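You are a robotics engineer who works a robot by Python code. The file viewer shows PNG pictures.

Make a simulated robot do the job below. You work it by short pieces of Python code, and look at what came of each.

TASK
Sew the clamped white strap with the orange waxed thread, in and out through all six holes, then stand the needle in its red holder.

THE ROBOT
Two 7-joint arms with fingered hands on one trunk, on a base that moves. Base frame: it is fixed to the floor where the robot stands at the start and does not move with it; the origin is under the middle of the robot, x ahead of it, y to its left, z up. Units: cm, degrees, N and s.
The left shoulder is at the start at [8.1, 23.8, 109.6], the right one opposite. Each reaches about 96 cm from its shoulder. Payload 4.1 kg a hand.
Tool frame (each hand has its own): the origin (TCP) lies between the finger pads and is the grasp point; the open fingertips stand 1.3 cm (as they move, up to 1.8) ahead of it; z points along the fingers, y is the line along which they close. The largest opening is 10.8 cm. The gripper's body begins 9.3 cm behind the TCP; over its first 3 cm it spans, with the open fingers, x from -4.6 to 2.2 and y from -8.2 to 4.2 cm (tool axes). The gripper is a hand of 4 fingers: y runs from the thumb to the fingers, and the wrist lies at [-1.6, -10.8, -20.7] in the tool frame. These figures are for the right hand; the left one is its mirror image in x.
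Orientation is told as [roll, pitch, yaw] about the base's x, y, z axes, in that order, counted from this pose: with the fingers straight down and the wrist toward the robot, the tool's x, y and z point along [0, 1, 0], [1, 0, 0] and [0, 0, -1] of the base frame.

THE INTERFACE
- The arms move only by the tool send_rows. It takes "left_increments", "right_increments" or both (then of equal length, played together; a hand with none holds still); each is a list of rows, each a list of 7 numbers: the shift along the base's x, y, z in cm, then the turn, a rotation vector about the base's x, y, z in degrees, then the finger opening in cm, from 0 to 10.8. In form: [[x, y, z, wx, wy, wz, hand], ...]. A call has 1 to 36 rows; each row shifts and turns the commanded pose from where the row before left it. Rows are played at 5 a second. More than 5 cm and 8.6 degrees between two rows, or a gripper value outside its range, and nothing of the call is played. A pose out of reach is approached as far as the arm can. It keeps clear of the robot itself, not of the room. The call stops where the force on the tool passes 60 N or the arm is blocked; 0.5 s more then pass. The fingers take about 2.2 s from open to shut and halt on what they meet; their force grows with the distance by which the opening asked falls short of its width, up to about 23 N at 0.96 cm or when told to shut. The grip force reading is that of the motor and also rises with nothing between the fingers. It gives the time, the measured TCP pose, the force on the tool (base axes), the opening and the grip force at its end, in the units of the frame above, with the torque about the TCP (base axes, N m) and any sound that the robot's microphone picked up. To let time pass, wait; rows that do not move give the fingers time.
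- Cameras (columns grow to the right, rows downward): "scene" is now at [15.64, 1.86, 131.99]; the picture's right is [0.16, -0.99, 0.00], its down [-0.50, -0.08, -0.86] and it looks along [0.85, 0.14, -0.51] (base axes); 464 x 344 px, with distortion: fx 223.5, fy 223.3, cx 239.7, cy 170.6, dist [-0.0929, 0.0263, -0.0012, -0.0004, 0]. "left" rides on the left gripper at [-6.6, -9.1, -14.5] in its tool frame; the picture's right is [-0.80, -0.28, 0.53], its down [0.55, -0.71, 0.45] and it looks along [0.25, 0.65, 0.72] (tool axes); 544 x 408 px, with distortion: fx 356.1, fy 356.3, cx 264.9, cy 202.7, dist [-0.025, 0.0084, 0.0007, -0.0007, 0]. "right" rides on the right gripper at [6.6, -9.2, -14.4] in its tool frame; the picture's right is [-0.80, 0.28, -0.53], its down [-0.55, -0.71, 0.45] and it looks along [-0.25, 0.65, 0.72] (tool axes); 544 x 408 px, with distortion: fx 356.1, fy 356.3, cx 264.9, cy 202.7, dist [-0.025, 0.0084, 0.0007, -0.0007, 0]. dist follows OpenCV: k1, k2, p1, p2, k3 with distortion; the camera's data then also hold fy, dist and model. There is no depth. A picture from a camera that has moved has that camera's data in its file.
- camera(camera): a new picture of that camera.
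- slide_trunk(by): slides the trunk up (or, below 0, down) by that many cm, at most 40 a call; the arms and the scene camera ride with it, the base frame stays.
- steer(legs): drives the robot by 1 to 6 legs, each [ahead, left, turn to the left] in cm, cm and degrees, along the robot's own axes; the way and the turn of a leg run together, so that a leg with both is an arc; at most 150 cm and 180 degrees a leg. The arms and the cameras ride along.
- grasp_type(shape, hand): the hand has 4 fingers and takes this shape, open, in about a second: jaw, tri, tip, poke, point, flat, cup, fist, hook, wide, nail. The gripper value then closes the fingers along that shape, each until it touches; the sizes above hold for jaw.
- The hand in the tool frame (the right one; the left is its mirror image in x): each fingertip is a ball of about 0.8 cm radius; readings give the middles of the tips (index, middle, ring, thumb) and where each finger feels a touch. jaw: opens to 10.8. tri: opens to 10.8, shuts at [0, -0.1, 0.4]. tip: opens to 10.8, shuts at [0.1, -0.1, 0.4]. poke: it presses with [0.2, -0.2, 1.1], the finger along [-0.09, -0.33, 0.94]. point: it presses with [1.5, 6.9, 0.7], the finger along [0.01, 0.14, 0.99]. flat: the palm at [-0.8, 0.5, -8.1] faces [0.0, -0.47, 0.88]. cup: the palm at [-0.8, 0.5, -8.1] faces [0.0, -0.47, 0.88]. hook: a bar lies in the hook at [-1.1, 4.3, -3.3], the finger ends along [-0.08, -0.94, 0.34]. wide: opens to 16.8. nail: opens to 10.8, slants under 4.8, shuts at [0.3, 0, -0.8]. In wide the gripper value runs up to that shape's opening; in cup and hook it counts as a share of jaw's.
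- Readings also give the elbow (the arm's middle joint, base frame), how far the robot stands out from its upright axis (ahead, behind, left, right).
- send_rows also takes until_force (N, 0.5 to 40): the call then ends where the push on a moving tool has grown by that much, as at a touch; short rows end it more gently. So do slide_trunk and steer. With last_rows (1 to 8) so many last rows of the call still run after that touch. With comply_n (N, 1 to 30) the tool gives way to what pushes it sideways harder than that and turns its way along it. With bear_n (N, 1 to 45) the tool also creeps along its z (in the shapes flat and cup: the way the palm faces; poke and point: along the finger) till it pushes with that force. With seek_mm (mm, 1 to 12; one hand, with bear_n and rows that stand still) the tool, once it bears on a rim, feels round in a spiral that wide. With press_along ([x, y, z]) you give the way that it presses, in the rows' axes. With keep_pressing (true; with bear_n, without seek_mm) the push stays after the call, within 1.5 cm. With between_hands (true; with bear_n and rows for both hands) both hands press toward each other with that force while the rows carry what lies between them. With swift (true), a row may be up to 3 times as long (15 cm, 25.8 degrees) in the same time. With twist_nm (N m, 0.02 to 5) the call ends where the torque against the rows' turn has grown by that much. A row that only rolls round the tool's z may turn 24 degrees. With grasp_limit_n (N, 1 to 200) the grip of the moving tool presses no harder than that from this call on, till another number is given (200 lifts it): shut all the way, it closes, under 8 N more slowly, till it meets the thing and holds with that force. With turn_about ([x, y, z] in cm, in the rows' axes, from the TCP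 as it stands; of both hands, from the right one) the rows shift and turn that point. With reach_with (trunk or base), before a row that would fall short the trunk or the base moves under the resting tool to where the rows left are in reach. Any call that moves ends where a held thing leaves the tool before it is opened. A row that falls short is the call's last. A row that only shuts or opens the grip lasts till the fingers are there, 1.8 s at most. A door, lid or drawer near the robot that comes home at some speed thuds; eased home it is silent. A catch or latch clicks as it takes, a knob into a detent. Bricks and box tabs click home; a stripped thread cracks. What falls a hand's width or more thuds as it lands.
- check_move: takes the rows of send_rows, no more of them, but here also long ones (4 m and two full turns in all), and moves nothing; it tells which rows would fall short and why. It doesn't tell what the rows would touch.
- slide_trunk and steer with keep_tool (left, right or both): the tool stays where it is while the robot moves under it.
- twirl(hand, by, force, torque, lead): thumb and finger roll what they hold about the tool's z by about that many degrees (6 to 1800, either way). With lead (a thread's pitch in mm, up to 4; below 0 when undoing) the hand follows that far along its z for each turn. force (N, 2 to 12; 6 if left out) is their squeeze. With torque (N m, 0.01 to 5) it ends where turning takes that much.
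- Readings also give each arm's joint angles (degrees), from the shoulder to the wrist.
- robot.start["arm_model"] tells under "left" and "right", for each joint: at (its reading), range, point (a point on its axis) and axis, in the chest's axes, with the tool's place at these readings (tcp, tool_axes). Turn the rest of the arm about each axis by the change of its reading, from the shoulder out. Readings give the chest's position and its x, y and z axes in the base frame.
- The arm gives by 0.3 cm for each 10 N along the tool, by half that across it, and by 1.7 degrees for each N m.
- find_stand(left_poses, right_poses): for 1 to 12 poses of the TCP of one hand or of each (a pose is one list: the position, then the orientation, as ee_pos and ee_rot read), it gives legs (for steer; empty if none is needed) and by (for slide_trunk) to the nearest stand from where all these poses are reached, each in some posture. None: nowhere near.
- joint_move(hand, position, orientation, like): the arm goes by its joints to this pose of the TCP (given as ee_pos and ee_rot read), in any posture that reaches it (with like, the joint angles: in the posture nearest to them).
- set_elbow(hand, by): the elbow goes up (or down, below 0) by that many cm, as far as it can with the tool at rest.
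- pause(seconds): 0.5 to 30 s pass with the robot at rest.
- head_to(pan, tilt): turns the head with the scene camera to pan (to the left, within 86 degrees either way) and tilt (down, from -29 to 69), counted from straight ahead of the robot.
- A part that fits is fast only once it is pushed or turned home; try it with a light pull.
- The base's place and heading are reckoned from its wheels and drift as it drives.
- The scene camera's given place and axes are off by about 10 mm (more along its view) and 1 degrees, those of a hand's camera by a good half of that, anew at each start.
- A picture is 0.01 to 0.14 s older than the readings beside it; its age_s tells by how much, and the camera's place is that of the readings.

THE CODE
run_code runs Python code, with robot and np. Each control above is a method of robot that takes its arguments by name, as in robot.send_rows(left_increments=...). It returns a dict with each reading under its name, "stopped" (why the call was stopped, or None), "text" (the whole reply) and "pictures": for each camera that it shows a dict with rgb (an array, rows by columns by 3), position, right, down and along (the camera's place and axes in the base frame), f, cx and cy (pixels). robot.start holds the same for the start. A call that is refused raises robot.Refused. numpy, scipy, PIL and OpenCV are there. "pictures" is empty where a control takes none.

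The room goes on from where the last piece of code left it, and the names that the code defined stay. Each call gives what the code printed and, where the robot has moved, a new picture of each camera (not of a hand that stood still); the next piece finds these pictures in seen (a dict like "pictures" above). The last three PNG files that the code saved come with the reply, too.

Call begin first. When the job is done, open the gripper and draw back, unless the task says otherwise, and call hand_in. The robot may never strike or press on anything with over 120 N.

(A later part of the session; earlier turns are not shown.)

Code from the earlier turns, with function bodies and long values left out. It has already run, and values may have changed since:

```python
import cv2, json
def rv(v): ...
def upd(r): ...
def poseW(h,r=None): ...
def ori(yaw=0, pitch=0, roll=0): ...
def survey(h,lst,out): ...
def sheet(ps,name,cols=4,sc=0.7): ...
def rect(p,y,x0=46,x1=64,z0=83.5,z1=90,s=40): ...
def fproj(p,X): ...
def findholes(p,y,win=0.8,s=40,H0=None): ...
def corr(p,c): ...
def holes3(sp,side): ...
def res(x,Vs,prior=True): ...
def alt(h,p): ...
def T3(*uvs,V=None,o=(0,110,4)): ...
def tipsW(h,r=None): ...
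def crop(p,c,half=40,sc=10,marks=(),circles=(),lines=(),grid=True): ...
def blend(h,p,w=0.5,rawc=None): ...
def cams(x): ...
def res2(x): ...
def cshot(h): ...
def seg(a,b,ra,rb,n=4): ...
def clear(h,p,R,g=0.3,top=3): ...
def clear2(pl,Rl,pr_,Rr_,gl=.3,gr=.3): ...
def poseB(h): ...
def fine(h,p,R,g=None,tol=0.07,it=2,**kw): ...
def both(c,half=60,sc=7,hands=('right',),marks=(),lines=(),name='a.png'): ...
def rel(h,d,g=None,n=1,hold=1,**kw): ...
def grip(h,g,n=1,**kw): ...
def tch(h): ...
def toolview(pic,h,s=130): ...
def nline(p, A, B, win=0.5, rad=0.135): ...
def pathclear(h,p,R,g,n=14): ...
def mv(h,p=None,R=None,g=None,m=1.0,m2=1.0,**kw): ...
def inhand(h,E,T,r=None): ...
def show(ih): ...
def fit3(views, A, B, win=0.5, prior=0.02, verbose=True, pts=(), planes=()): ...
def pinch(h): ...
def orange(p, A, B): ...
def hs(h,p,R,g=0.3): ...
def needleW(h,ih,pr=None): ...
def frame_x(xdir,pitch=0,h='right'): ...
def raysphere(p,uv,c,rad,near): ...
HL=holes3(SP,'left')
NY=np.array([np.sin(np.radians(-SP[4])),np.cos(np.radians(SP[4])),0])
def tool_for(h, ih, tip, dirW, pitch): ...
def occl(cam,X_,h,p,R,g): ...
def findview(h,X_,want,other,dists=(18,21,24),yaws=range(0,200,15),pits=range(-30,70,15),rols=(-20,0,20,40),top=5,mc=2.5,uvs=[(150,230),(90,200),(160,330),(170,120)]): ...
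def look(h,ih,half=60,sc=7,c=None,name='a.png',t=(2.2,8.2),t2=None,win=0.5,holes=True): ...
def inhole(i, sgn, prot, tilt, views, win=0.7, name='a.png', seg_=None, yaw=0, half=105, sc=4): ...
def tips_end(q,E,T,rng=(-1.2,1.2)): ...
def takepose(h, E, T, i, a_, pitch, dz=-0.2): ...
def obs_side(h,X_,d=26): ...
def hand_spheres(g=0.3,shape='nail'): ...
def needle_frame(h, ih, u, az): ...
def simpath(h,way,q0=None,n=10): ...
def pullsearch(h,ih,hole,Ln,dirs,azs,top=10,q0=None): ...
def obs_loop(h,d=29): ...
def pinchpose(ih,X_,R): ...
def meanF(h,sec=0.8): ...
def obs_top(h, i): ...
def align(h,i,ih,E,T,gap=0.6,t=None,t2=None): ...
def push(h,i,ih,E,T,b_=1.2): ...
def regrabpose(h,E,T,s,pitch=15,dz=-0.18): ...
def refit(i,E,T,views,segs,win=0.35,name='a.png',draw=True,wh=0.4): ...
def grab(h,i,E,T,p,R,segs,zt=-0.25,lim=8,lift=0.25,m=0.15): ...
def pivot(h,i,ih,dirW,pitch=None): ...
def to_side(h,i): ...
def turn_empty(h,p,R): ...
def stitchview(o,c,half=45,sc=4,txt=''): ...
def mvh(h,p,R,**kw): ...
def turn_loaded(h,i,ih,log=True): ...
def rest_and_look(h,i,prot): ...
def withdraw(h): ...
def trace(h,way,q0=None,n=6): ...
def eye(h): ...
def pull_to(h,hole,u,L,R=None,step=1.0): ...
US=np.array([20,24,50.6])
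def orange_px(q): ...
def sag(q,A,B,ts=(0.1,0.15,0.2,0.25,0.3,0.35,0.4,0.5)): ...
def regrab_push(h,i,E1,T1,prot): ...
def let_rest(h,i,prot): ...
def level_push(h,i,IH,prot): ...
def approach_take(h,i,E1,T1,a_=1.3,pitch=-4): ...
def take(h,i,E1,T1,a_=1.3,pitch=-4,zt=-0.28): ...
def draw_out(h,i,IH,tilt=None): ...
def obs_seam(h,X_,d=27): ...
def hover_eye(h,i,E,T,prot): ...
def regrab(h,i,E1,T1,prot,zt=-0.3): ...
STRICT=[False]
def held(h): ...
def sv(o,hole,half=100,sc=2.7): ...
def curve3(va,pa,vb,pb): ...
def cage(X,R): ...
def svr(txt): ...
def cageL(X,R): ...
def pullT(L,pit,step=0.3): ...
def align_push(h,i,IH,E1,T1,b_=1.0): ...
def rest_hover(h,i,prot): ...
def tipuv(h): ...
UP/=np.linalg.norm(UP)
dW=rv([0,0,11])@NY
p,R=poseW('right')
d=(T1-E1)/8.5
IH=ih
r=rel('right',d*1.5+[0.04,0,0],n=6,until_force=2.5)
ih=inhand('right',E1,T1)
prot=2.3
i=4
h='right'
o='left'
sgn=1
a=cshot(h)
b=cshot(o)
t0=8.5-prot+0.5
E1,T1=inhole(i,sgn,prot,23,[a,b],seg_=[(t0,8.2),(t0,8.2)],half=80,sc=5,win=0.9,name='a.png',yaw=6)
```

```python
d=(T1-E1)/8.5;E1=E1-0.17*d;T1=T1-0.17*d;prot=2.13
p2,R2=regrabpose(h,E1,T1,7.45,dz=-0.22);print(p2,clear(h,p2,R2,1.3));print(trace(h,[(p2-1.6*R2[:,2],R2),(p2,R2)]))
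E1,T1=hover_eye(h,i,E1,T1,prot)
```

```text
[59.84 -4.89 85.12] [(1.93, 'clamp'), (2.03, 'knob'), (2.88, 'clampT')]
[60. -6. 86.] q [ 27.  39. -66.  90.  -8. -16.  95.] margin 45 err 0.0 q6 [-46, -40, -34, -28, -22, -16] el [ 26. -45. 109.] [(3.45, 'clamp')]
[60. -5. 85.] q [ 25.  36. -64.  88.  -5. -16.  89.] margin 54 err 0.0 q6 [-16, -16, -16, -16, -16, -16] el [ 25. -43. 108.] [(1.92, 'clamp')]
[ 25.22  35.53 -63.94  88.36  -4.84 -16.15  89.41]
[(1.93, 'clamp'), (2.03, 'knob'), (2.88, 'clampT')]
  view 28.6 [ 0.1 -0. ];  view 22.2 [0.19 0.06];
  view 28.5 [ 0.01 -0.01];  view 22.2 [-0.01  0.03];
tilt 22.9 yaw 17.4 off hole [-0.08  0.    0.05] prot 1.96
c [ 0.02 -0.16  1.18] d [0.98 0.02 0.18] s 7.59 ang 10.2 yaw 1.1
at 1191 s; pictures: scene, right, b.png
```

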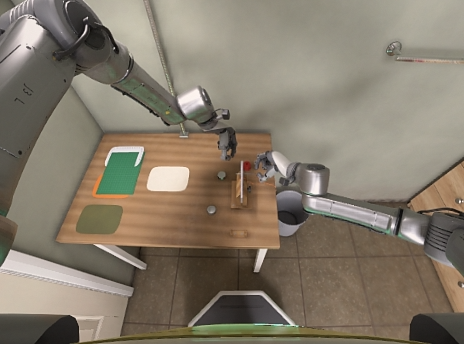

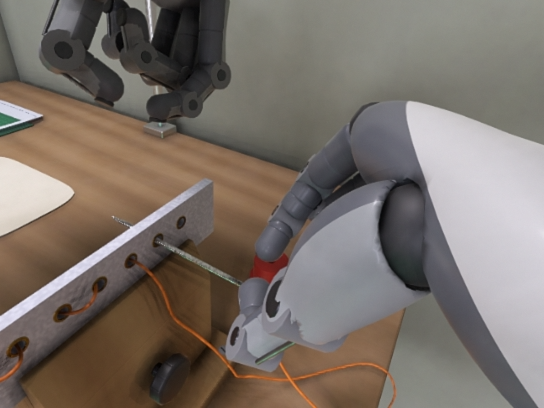

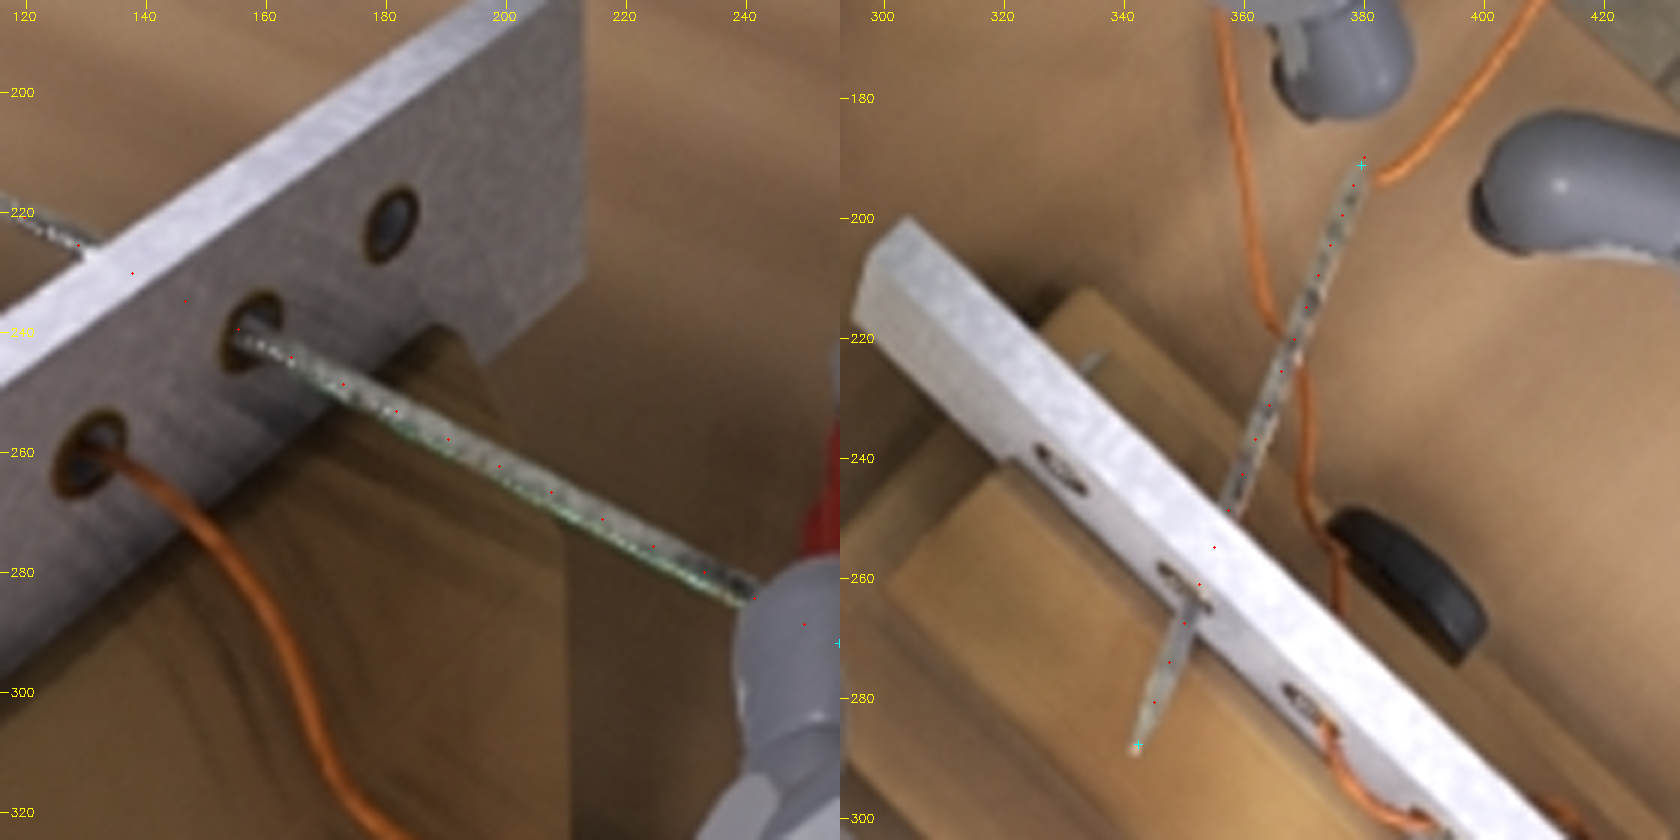

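```python
d=(T1-E1)/8.5;E1=E1+0.1*d;T1=T1+0.1*d;prot=2.06;STRICT[0]=True
IH=regrab(h,i,E1,T1,prot,zt=-0.32)
```

```text
view 28.4 [-0.01  0.  ];  view 24.5 [0. 0.];
  view 28.4 [ 0.01 -0.01];  view 24.5 [0.   0.01];
tilt 22.6 yaw 16.9 off hole [-0.05  0.    0.03] prot 2.07
c [ 0.29 -0.03 -0.32] d [ 0.98 -0.02  0.2 ] s 7.37 ang 11.5 yaw -1.2
right tips [0.4, 0.54, -0.81] [0.33, -0.64, -0.9] touch [[0.09, 0.08, -0.22], None, None, [0.07, -0.16, -0.13]] w 0.03 gf 6.0 F [ 0.36 -0.96  0.4 ] mean [ 0.12 -0.21  0.19]
right tips [0.4, 0.54, -0.81] [0.33, -0.64, -0.9] touch [[0.32, 0.11, -0.16], None, None, [0.37, -0.11, -0.07]] w 0.03 gf 8.2 F [-0.01 -0.1   0.3 ] mean None
  view 28.2 [0.03 0.06];  view 24.5 [0.03 0.04];
  view 28.1 [0. 0.];  view 24.4 [0.   0.01];
tilt 22.0 yaw 16.9 off hole [-0.09  0.   -0.01] prot 2.08
c [ 0.25 -0.01 -0.12] d [ 0.98 -0.02  0.21] s 7.52 ang 12.1 yaw -1.4
at 1194 s; pictures: scene, right, a.png, b.png
```

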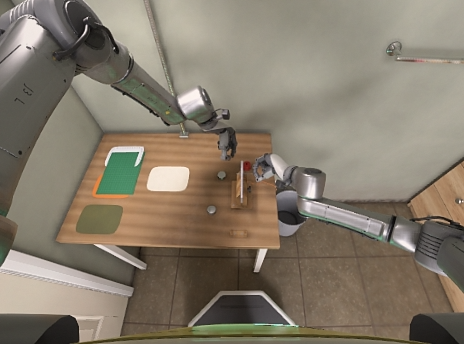

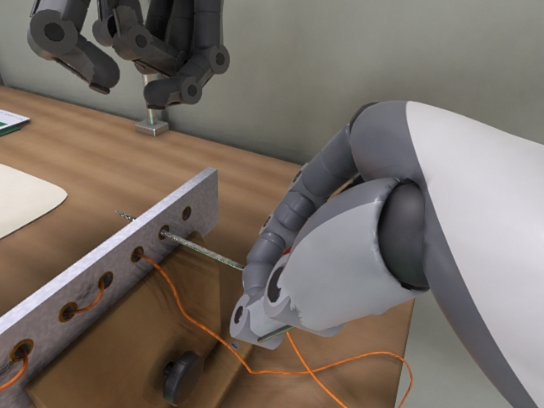

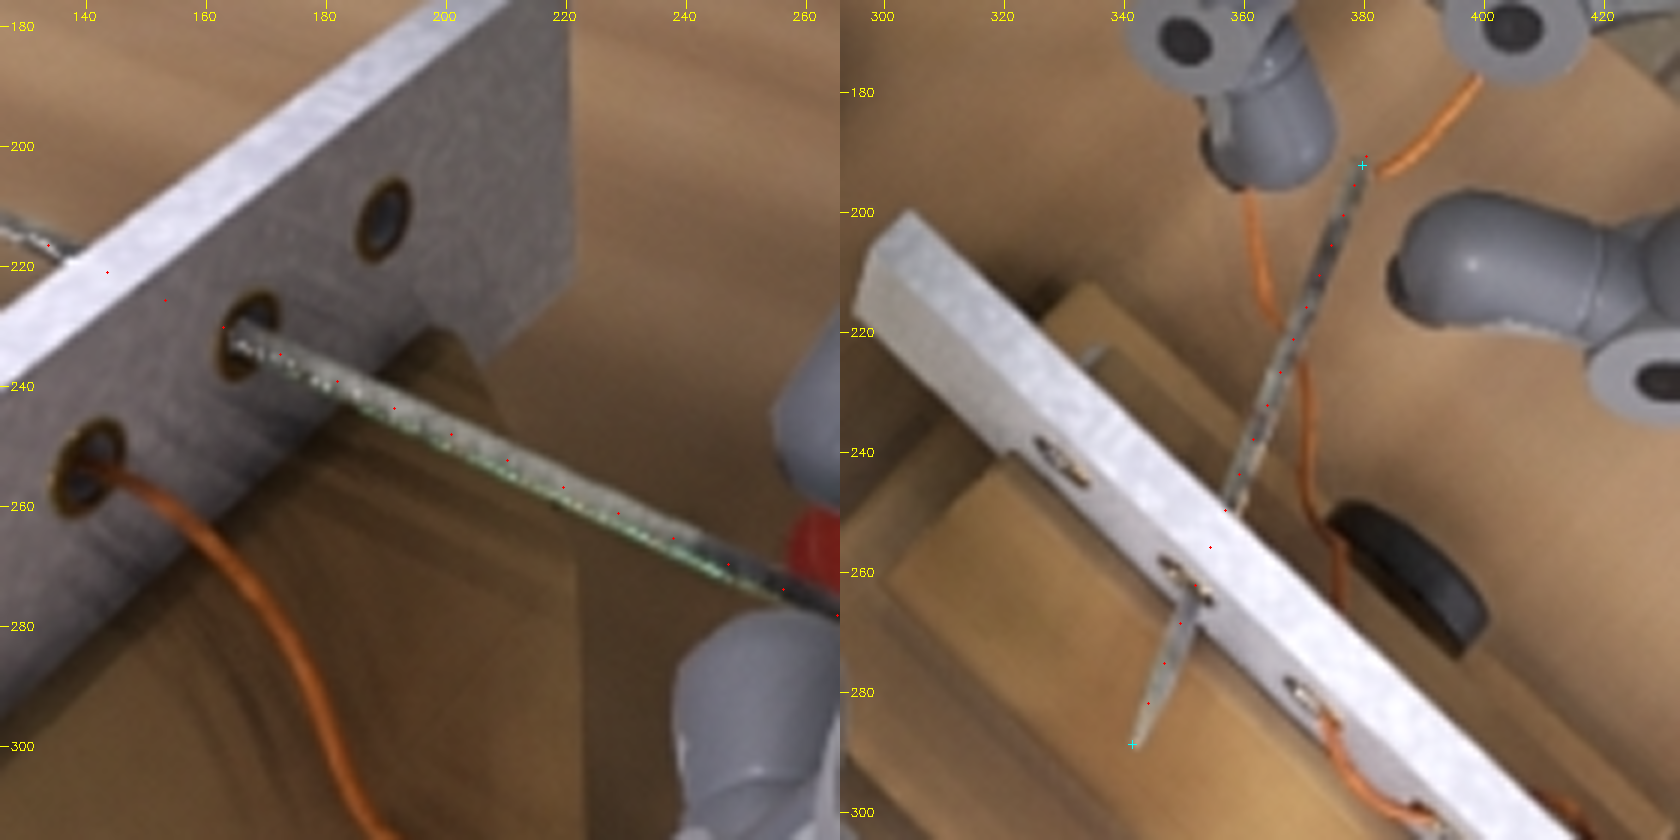

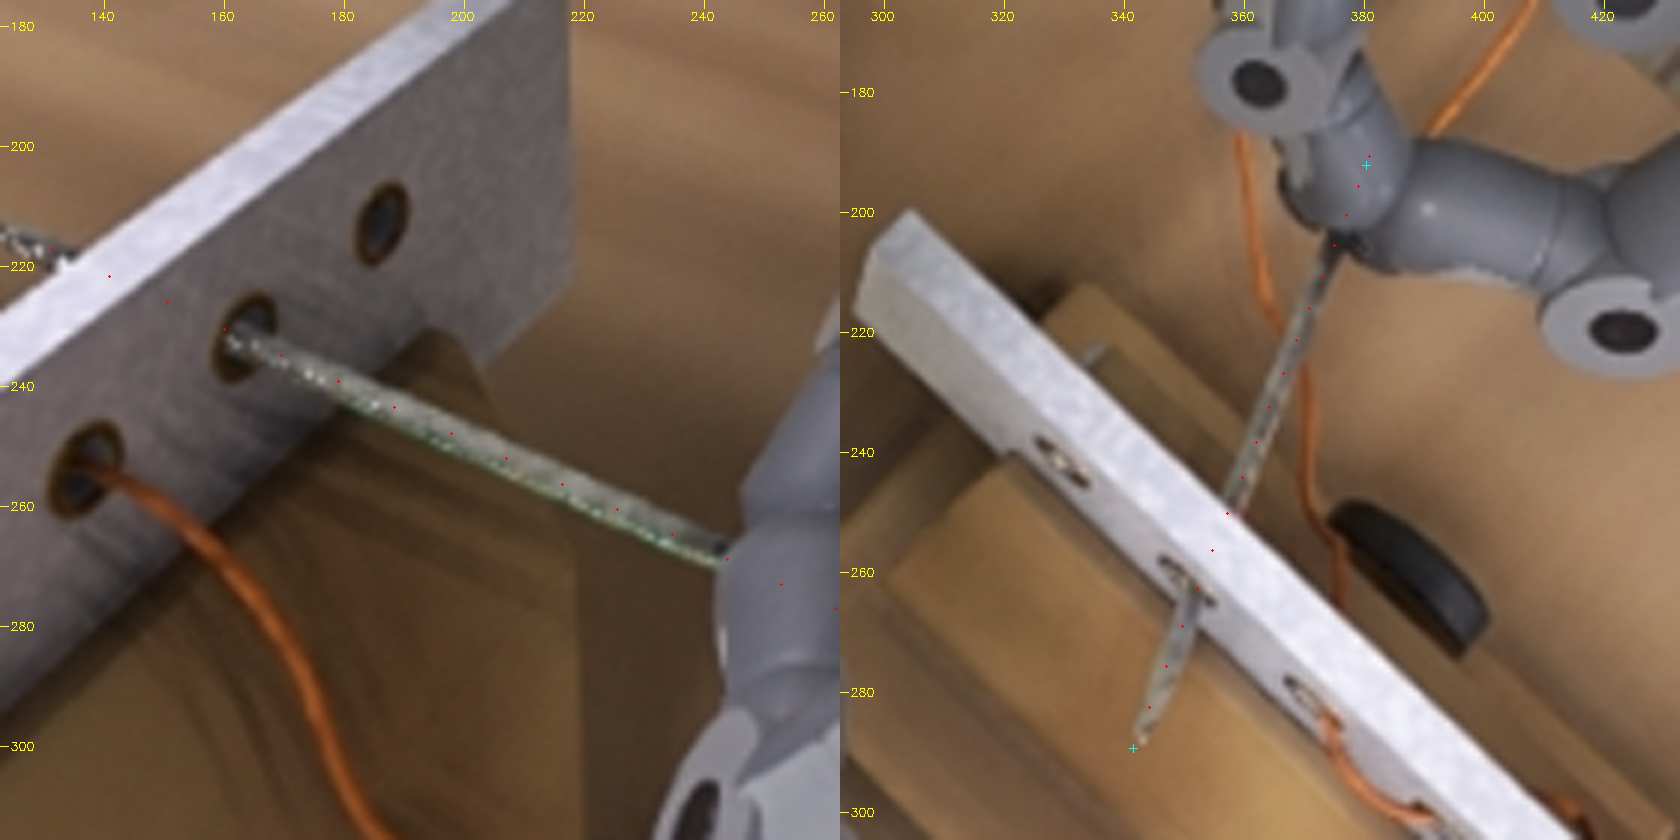

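```python
IH['s']-=0.07
IH,prot=level_push(h,i,IH,prot)
E1,T1=needleW(h,IH);a=cshot(h);b=cshot(o)
sheet([crop(q,fproj(q,(E1+T1)/2)[0],90,4.5,lines=[(E1,T1)],marks=[T1]) for q in (a,b)],'a.png',2,1)
```

```text
view 28.6 [-0.04 -0.04];  view 26.4 [0.19 0.19];
  view 28.6 [ 0.   -0.05];  view 26.5 [-0.01  0.05];
tilt -2.7 yaw -0.8 off hole [-0.01  0.    0.19] prot 2.05
c [ 0.35 -0.13 -0.5 ] d [ 0.96 -0.02  0.26] s 7.43 ang 15.3 yaw -1.2
right tips [0.4, 0.54, -0.81] [0.36, -0.51, -0.92] touch [[0.19, 0.14, -0.29], None, None, [0.2, -0.01, -0.22]] w 0.03 gf 5.8 F [-1.53 -0.08  1.5 ] mean None
protrusion 5.624319126540792
5.624319126540792 None
at 1199 s; pictures: scene, right, b.png, a.png
```

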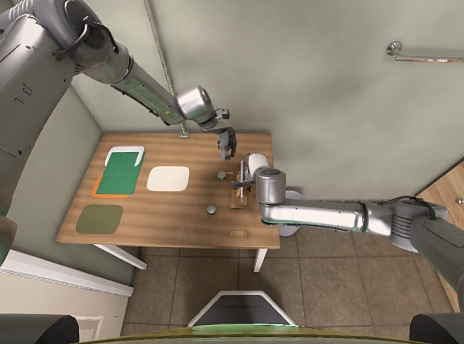

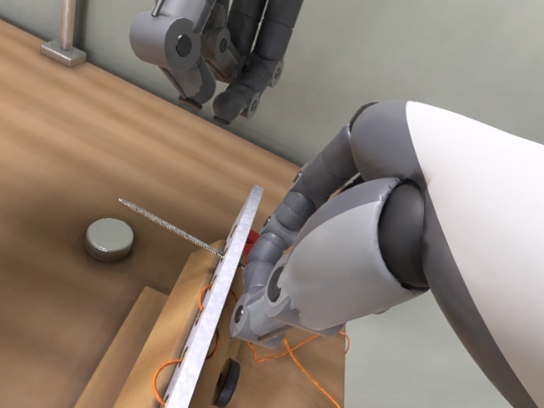

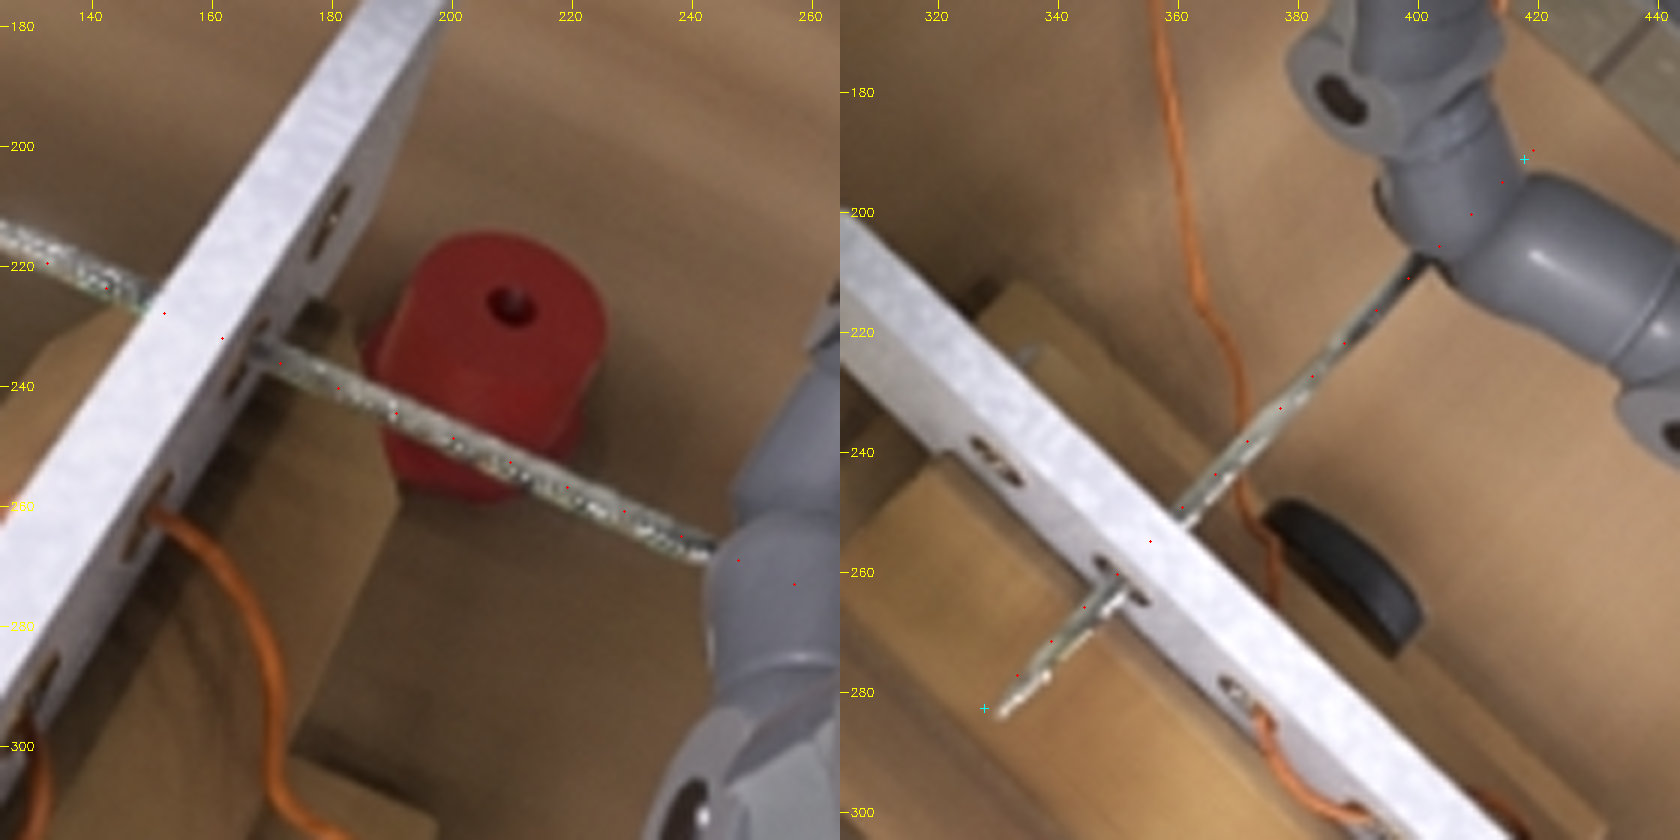

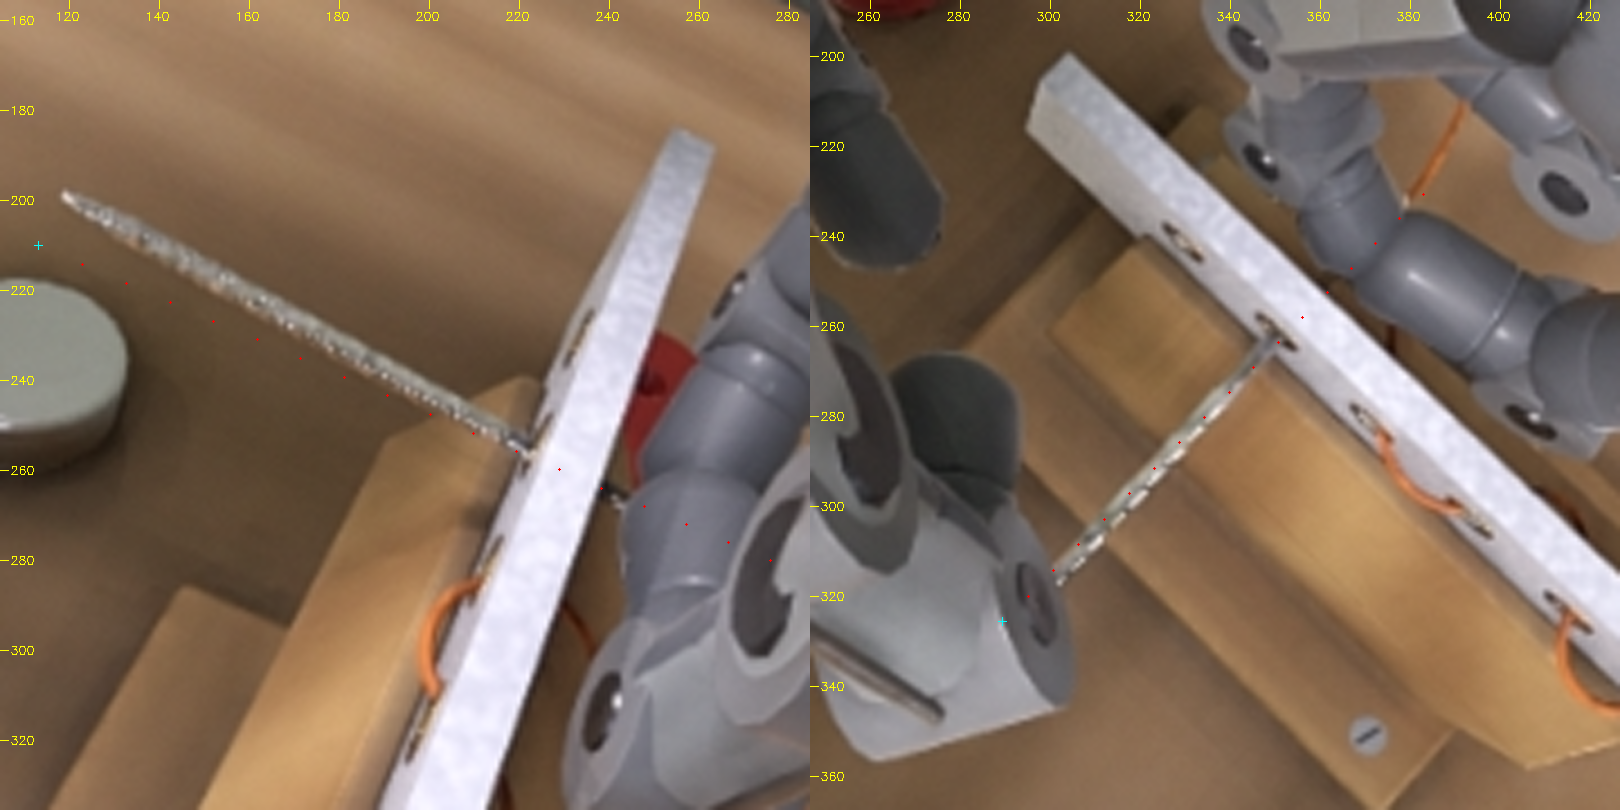

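```python
E1,T1=let_rest(h,i,prot)
pt,Rt,s_=takepose('left',E1,T1,i,1.35,-4,dz=-0.18);ptu=pt-2.2*Rt[:,2]
print(pt,s_,clear('left',pt,Rt,1.3))
trace('left',[(np.array([53,11,96.]),ori(-100,0,0)),(ptu+[0,3,3],Rt),(ptu,Rt),(pt,Rt),(pt+[0,4,-1],Rt)])
```

```text
right tips [0.24, 1.52, -0.78] [0.05, -1.51, -0.89] touch None w 1.48 gf 0.0 F [-0.04 -0.3  -0.3 ] mean [0.39 0.02 0.06]
  view 28.9 [-0.14 -0.13];  view 27.6 [ 0.12 -0.  ];
  view 28.6 [-0.05  0.01];  view 27.1 [ 0.05 -0.01];
tilt -23.2 yaw -1.0 off hole [-0.07  0.    0.21]
[58.3   0.98 86.68] 4.062279266107335 [(0.24, 'strap'), (0.58, 'clampT'), (1.94, 'clamp')]
[53. 11. 96.] q [  77.   52. -112.   91.  -36.   31.   90.] margin 7 err 0.0 q6 [19, 19, 20, 22, 26, 31] el [ 41.  44. 136.] [(11.19, 'strap')]
[58.  4. 92.] q [  73.   24. -100.   49.  -52.   82.   25.] margin 33 err 0.0 q6 [41, 51, 60, 69, 76, 82] el [ 46.  28. 127.] [(5.21, 'strap')]
[58.  1. 89.] q [ 70.  17. -96.  40. -56.  83.  23.] margin 32 err 0.0 q6 [82, 82, 83, 83, 83, 83] el [ 45.  24. 124.] [(1.05, 'strap')]
[58.  1. 87.] q [ 67.  14. -94.  33. -58.  85.  21.] margin 30 err 0.0 q6 [84, 84, 84, 84, 84, 85] el [ 44.  22. 122.] [(0.24, 'strap')]
[58.  5. 86.] q [ 65.  18. -93.  36. -61.  84.  19.] margin 30 err 0.0 q6 [85, 85, 85, 85, 84, 84] el [ 44.  26. 121.] [(2.22, 'strap')]
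at 1202 s; pictures: scene, right, a.png
```

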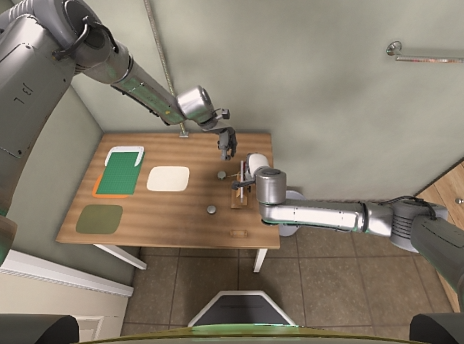

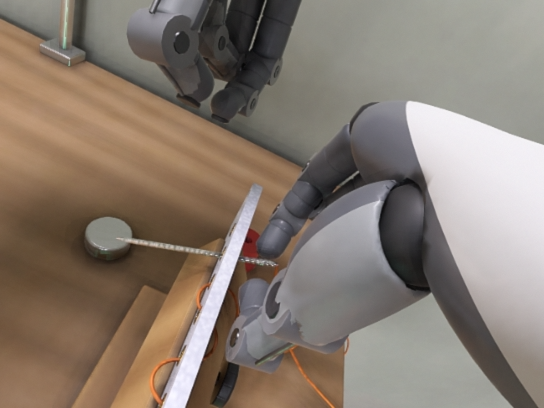

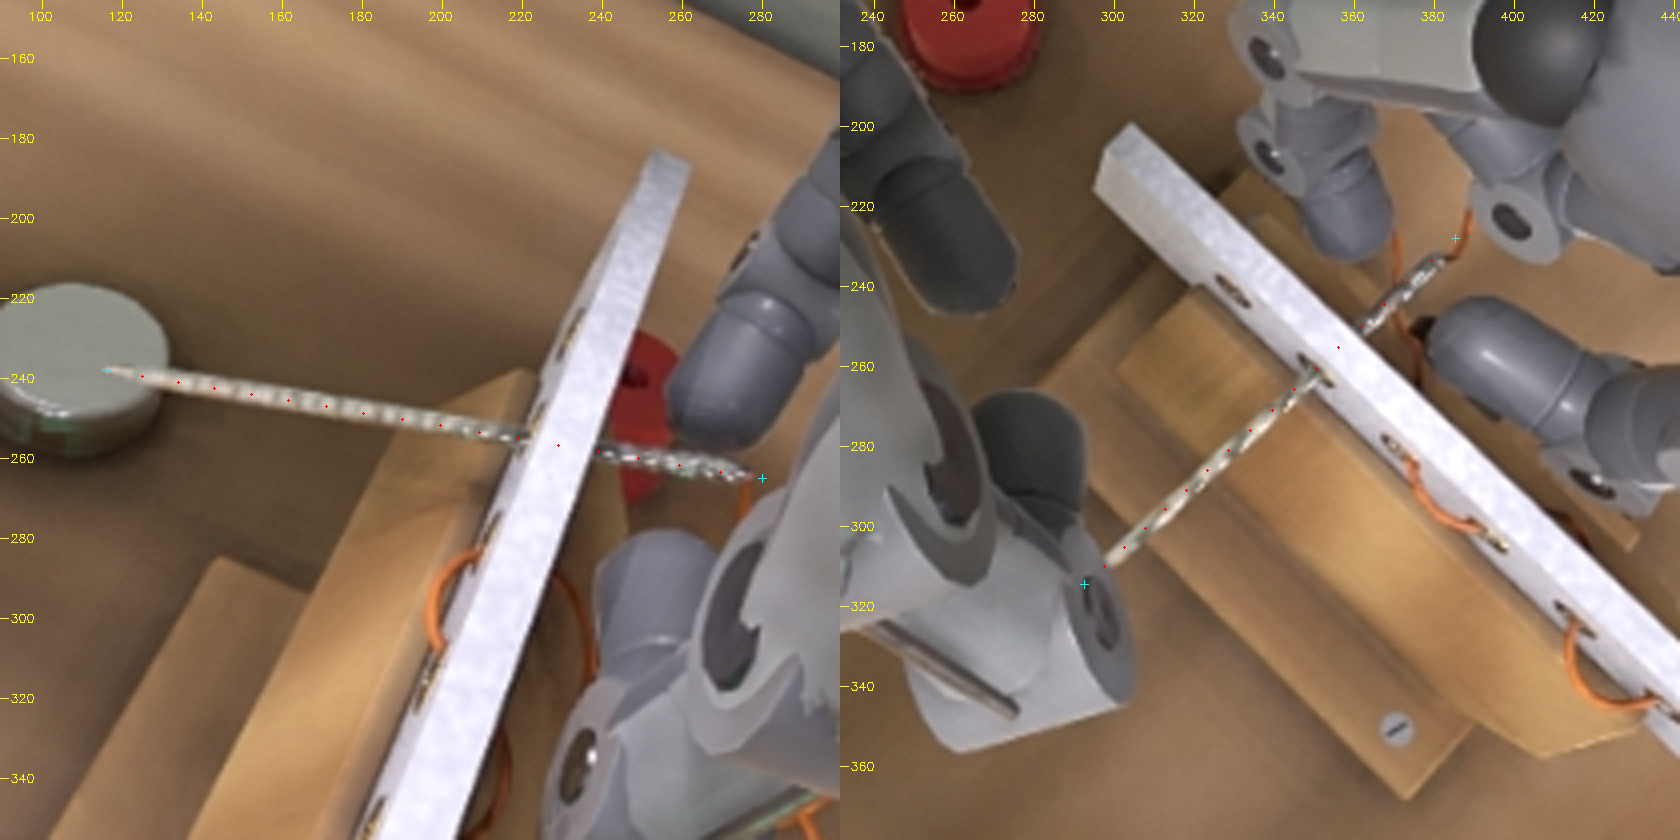

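```python
E1,T1=approach_take('left',i,E1,T1,1.35)
```

```text
[58.3   0.98 86.68] 4.062279266107335 [(0.24, 'strap'), (0.58, 'clampT'), (1.94, 'clamp')]
  view 29.8 [-0.06 -0.09];  view 24.3 [0.15 0.13];
  view 29.8 [ 0.03 -0.01];  view 24.3 [0. 0.];
tilt -22.8 yaw -1.1 off hole [-0.06  0.    0.03] prot 5.48
c [ 0.14 -0.09  2.04] d [-0.98 -0.03  0.19] s 4.28 ang -10.9 yaw -1.6
t 1216.3 stopped: None
  left [58.08  1.61 88.79] [  12.1    3.2 -179. ] F [-1.33 -0.11 -0.2 ] w 1.32 gf 0.0 q [75.9, 17.3, -113.8, 43.6, -38.4, 76.4, 20.2] el [ 45.65  23.87 126.99]
  right [44.39 -5.64 87.89] [ 25.1 -36.9 -30.7] F [ 0.74 -1.12  0.2 ] w 1.26 gf 0.0 q [10.9, 24.1, -81.2, 97.8, -63.3, -88.6, 124.8] el [ 14.98 -36.65 100.8 ]
  >> ["left joints allow a turn about the tool's z of: [180.0, -280.0]"]
at 1216 s; pictures: scene, right, left, a.png
```

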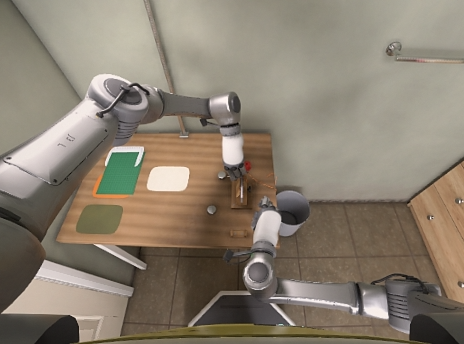

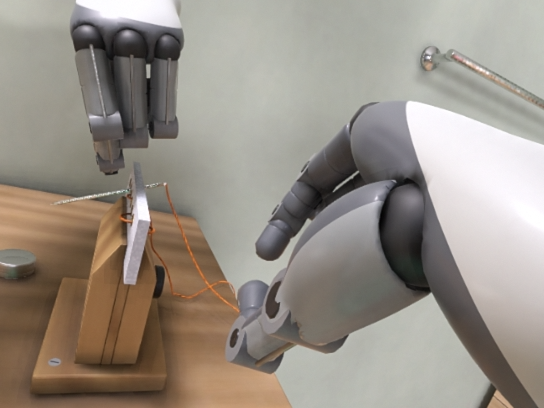

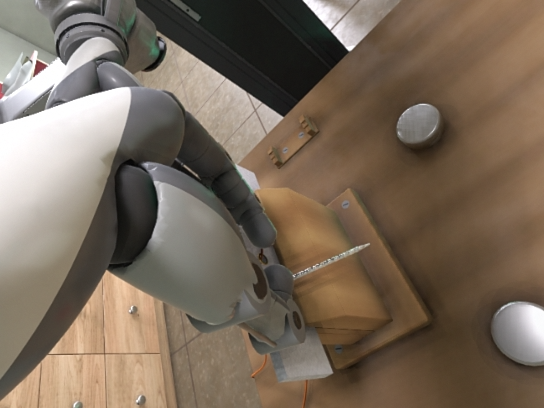

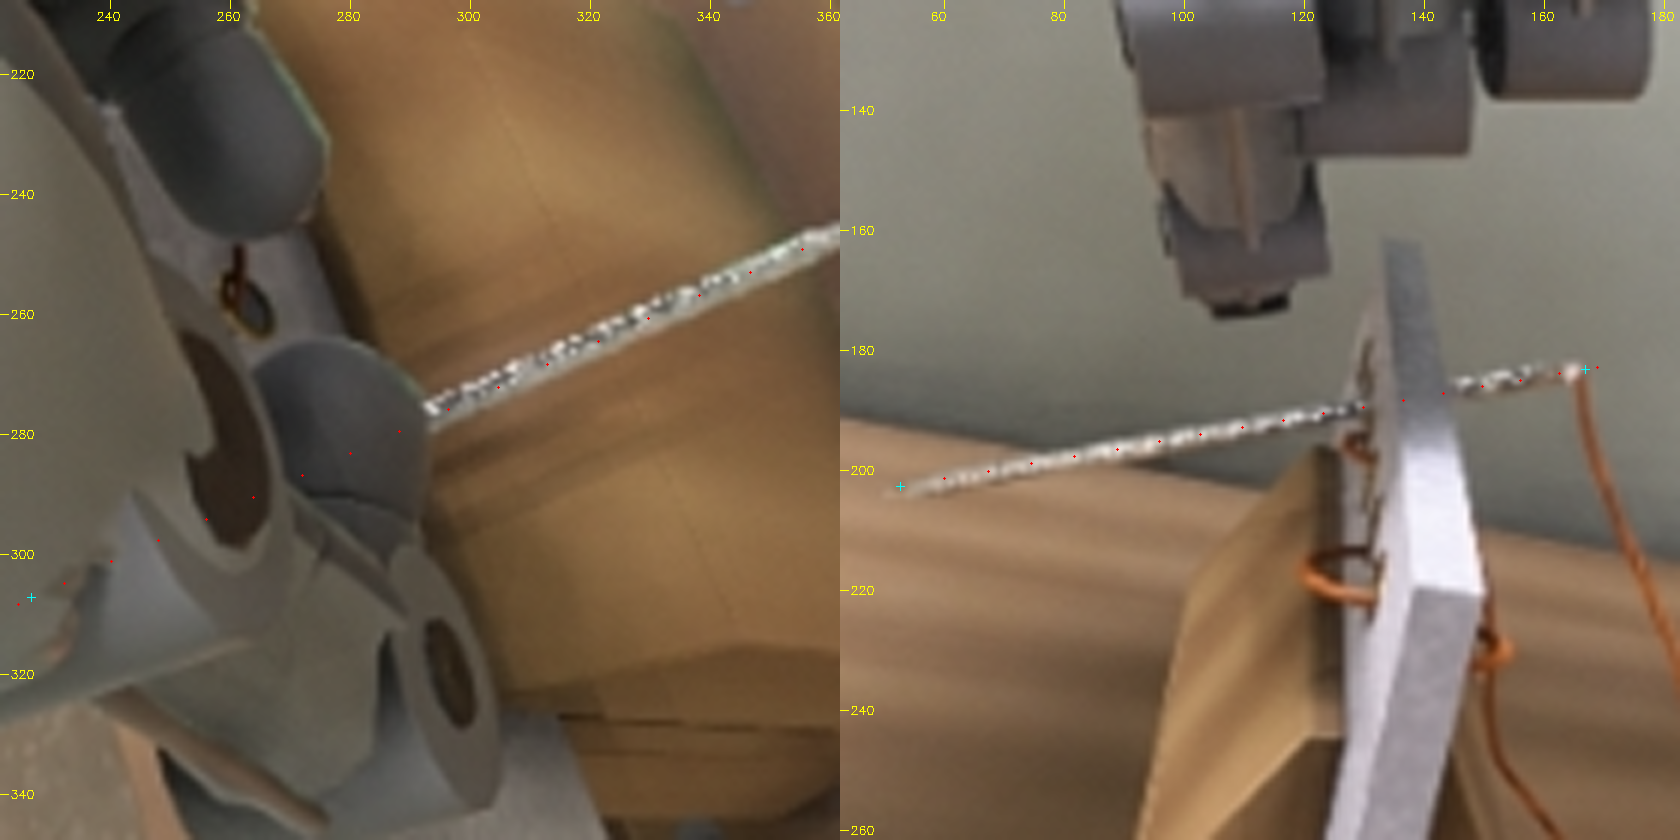

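```python
d=(T1-E1)/8.5;E1=E1+0.15*d;T1=T1+0.15*d
h='left';o='right'
IH,E1,T1=take(h,i,E1,T1,1.35,zt=-0.3)
```

```text
view 29.8 [0.01 0.  ];  view 22.7 [-0.01  0.01];
  view 29.8 [ 0.03 -0.01];  view 22.7 [-0.01  0.  ];
tilt -23.1 yaw -0.8 off hole [-0.04  0.    0.05] prot 5.64
c [-0.35 -0.05 -0.45] d [-0.98 -0.02  0.2 ] s 4.26 ang -11.6 yaw -0.9
  view 29.8 [0.01 0.  ];  view 22.5 [0.01 0.01];
  view 29.7 [0.01 0.  ];  view 22.5 [0. 0.];
tilt -22.8 yaw -0.4 off hole [-0.03  0.    0.02] prot 5.63
c [-0.28  0.   -0.14] d [-0.98 -0.01  0.2 ] s 4.34 ang -11.3 yaw -0.5
  view 29.8 [ 0.01 -0.02];  view 23.8 [-0.01  0.  ];
  view 29.8 [ 0.01 -0.01];  view 23.7 [0. 0.];
tilt -22.9 yaw -0.8 off hole [-0.04  0.    0.03] prot 5.63
c [-0.32  0.07 -0.3 ] d [-0.98 -0.02  0.2 ] s 4.27 ang -11.4 yaw -0.9
left tips [-0.41, 0.56, -0.75] [-0.31, -0.5, -0.93] touch [[-0.22, 0.16, -0.38], None, None, [-0.17, 0.06, -0.3]] w 0.0 gf 4.7 F [-0.56  0.99  2.  ] mean [-0.03  0.44  1.23]
left tips [-0.41, 0.54, -0.79] [-0.31, -0.5, -0.93] touch [[-0.25, 0.1, -0.2], None, None, [-0.28, 0.08, -0.17]] w 0.0 gf 7.8 F [-0.12 -0.79 -0.2 ] mean None
  view 29.8 [-0.07 -0.12];  view 22.3 [-0.04 -0.09];
  view 29.8 [ 0.01 -0.01];  view 22.4 [0. 0.];
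tilt -22.3 yaw -2.5 off hole [-0.03  0.    0.01] prot 5.63
c [-0.29  0.05 -0.19] d [-0.98 -0.04  0.19] s 4.27 ang -10.8 yaw -2.5
at 1221 s; pictures: scene, left, a.png
```

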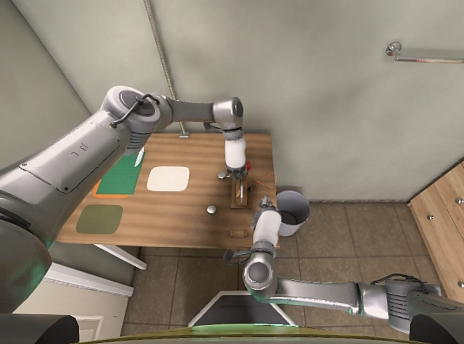

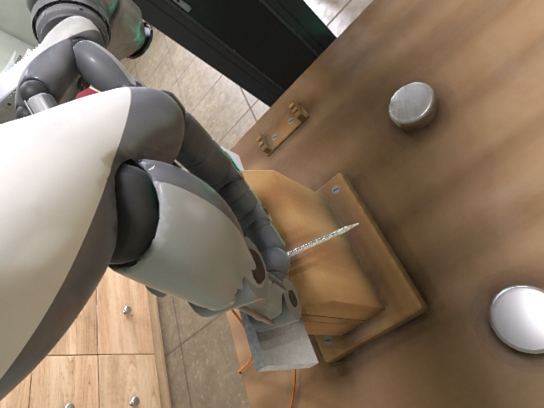

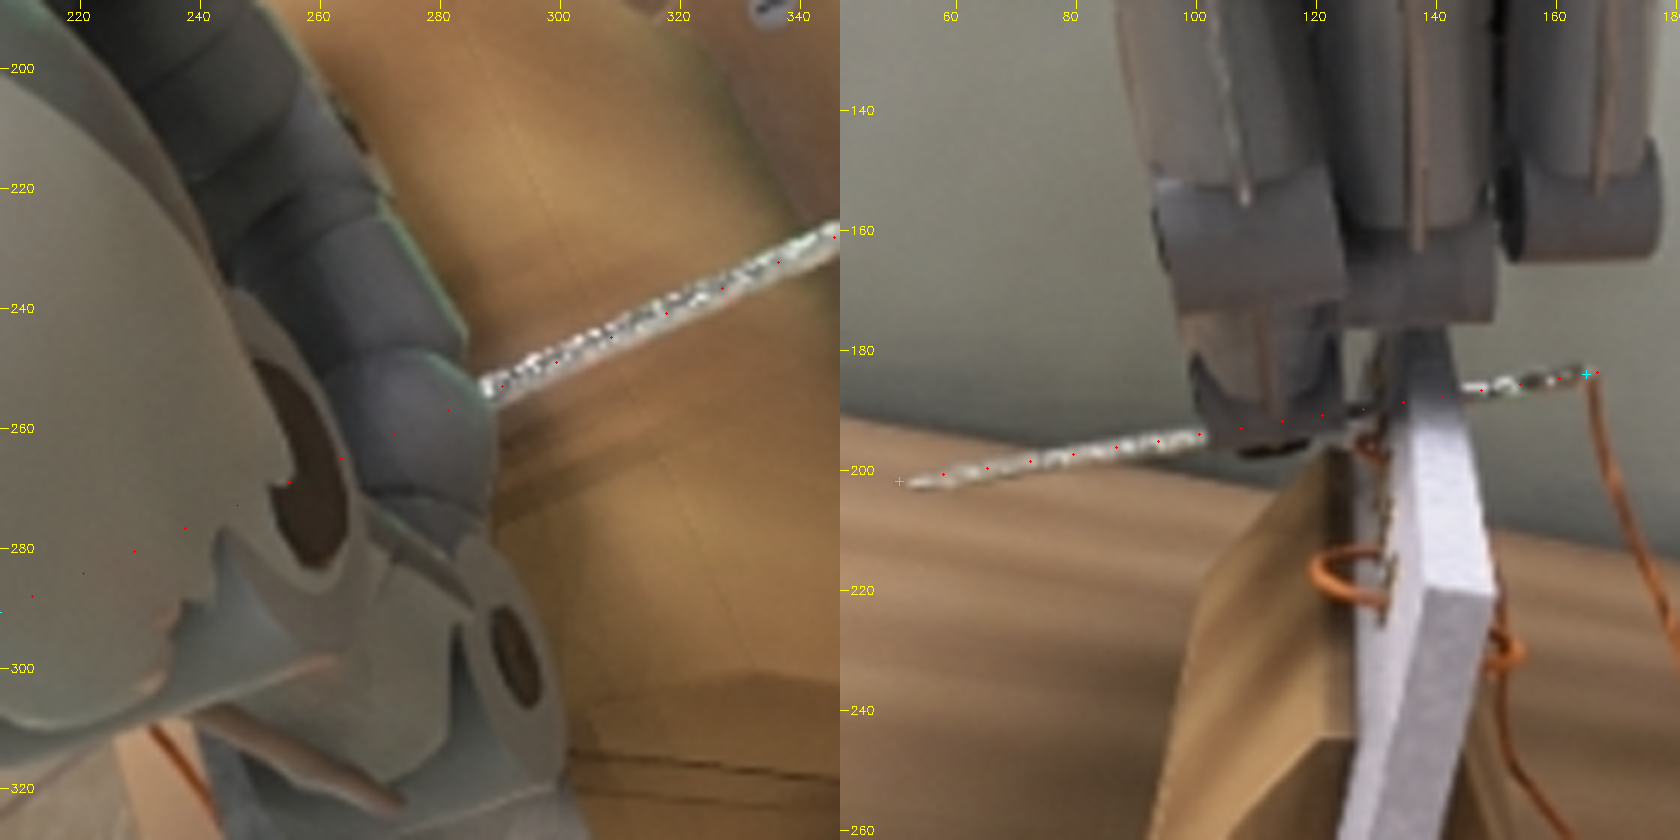

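```python
draw_out(h,i,IH,-16)
p,R=poseW(h);mvh(h,[55,10,90],R);tch(h)
print(US,UP)
```

```text
[(0.11, 'strap'), (0.52, 'strap'), (0.81, 'strap'), (1.03, 'strap'), (1.0, 'strap'), (1.19, 'strap'), (1.57, 'strap')]
left tips [-0.41, 0.54, -0.79] [-0.28, -0.46, -0.71] touch [[-0.24, 0.05, -0.21], None, None, [-0.14, -0.01, -0.14]] w 0.0 gf 7.8 F [ 0.51  0.03 -0.3 ] mean None
left tips [-0.26, 0.53, -0.77] [-0.36, -0.53, -0.87] touch [[-0.16, 0.06, -0.17], None, None, [-0.17, -0.01, -0.05]] w 0.0 gf 3.4 F [-0.26 -0.37 -0.6 ] mean None
[20.  24.  50.6] [ 0.33 -0.5   0.8 ]
at 1227 s; pictures: scene, left
```

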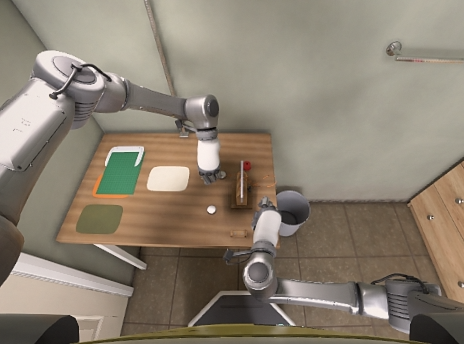

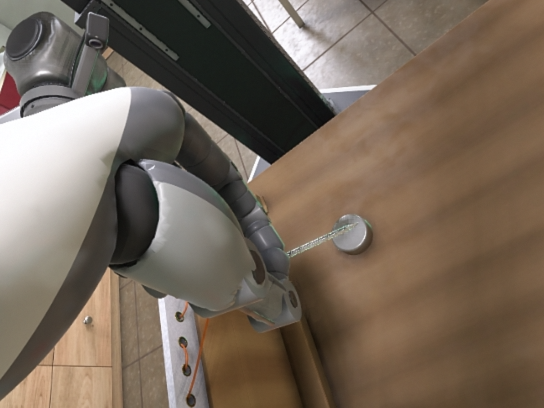

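```python
turn_loaded(h,i,IH,log=False);tch(h)
po,Ro=obs_loop('right');print(po)
mv('right',[44,-14,93],ori(10,30,15),g=1.4,step=2.5);mv('right',po,Ro,step=2)
a=cshot('right');b=cshot('left')
print(eye(h),np.linalg.norm(eye(h)-HL[i]))
sheet([cv2.resize(a['rgb'],None,fx=1.6,fy=1.6,interpolation=cv2.INTER_CUBIC),cv2.resize(b['rgb'],None,fx=1.6,fy=1.6,interpolation=cv2.INTER_CUBIC)],'a.png',2,1)
```

```text
left tips [-0.27, 0.6, -0.68] [-0.34, -0.51, -0.74] touch [[-0.15, 0.21, -0.25], None, None, [-0.21, 0.13, -0.22]] w 0.0 gf 4.0 F [ 0.27  0.47 -0.1 ] mean None
[ 54.5  -14.21  90.88]
[54.38 15.81 90.87] 16.689702934437722
at 1245 s; pictures: scene, right, left, a.png
```

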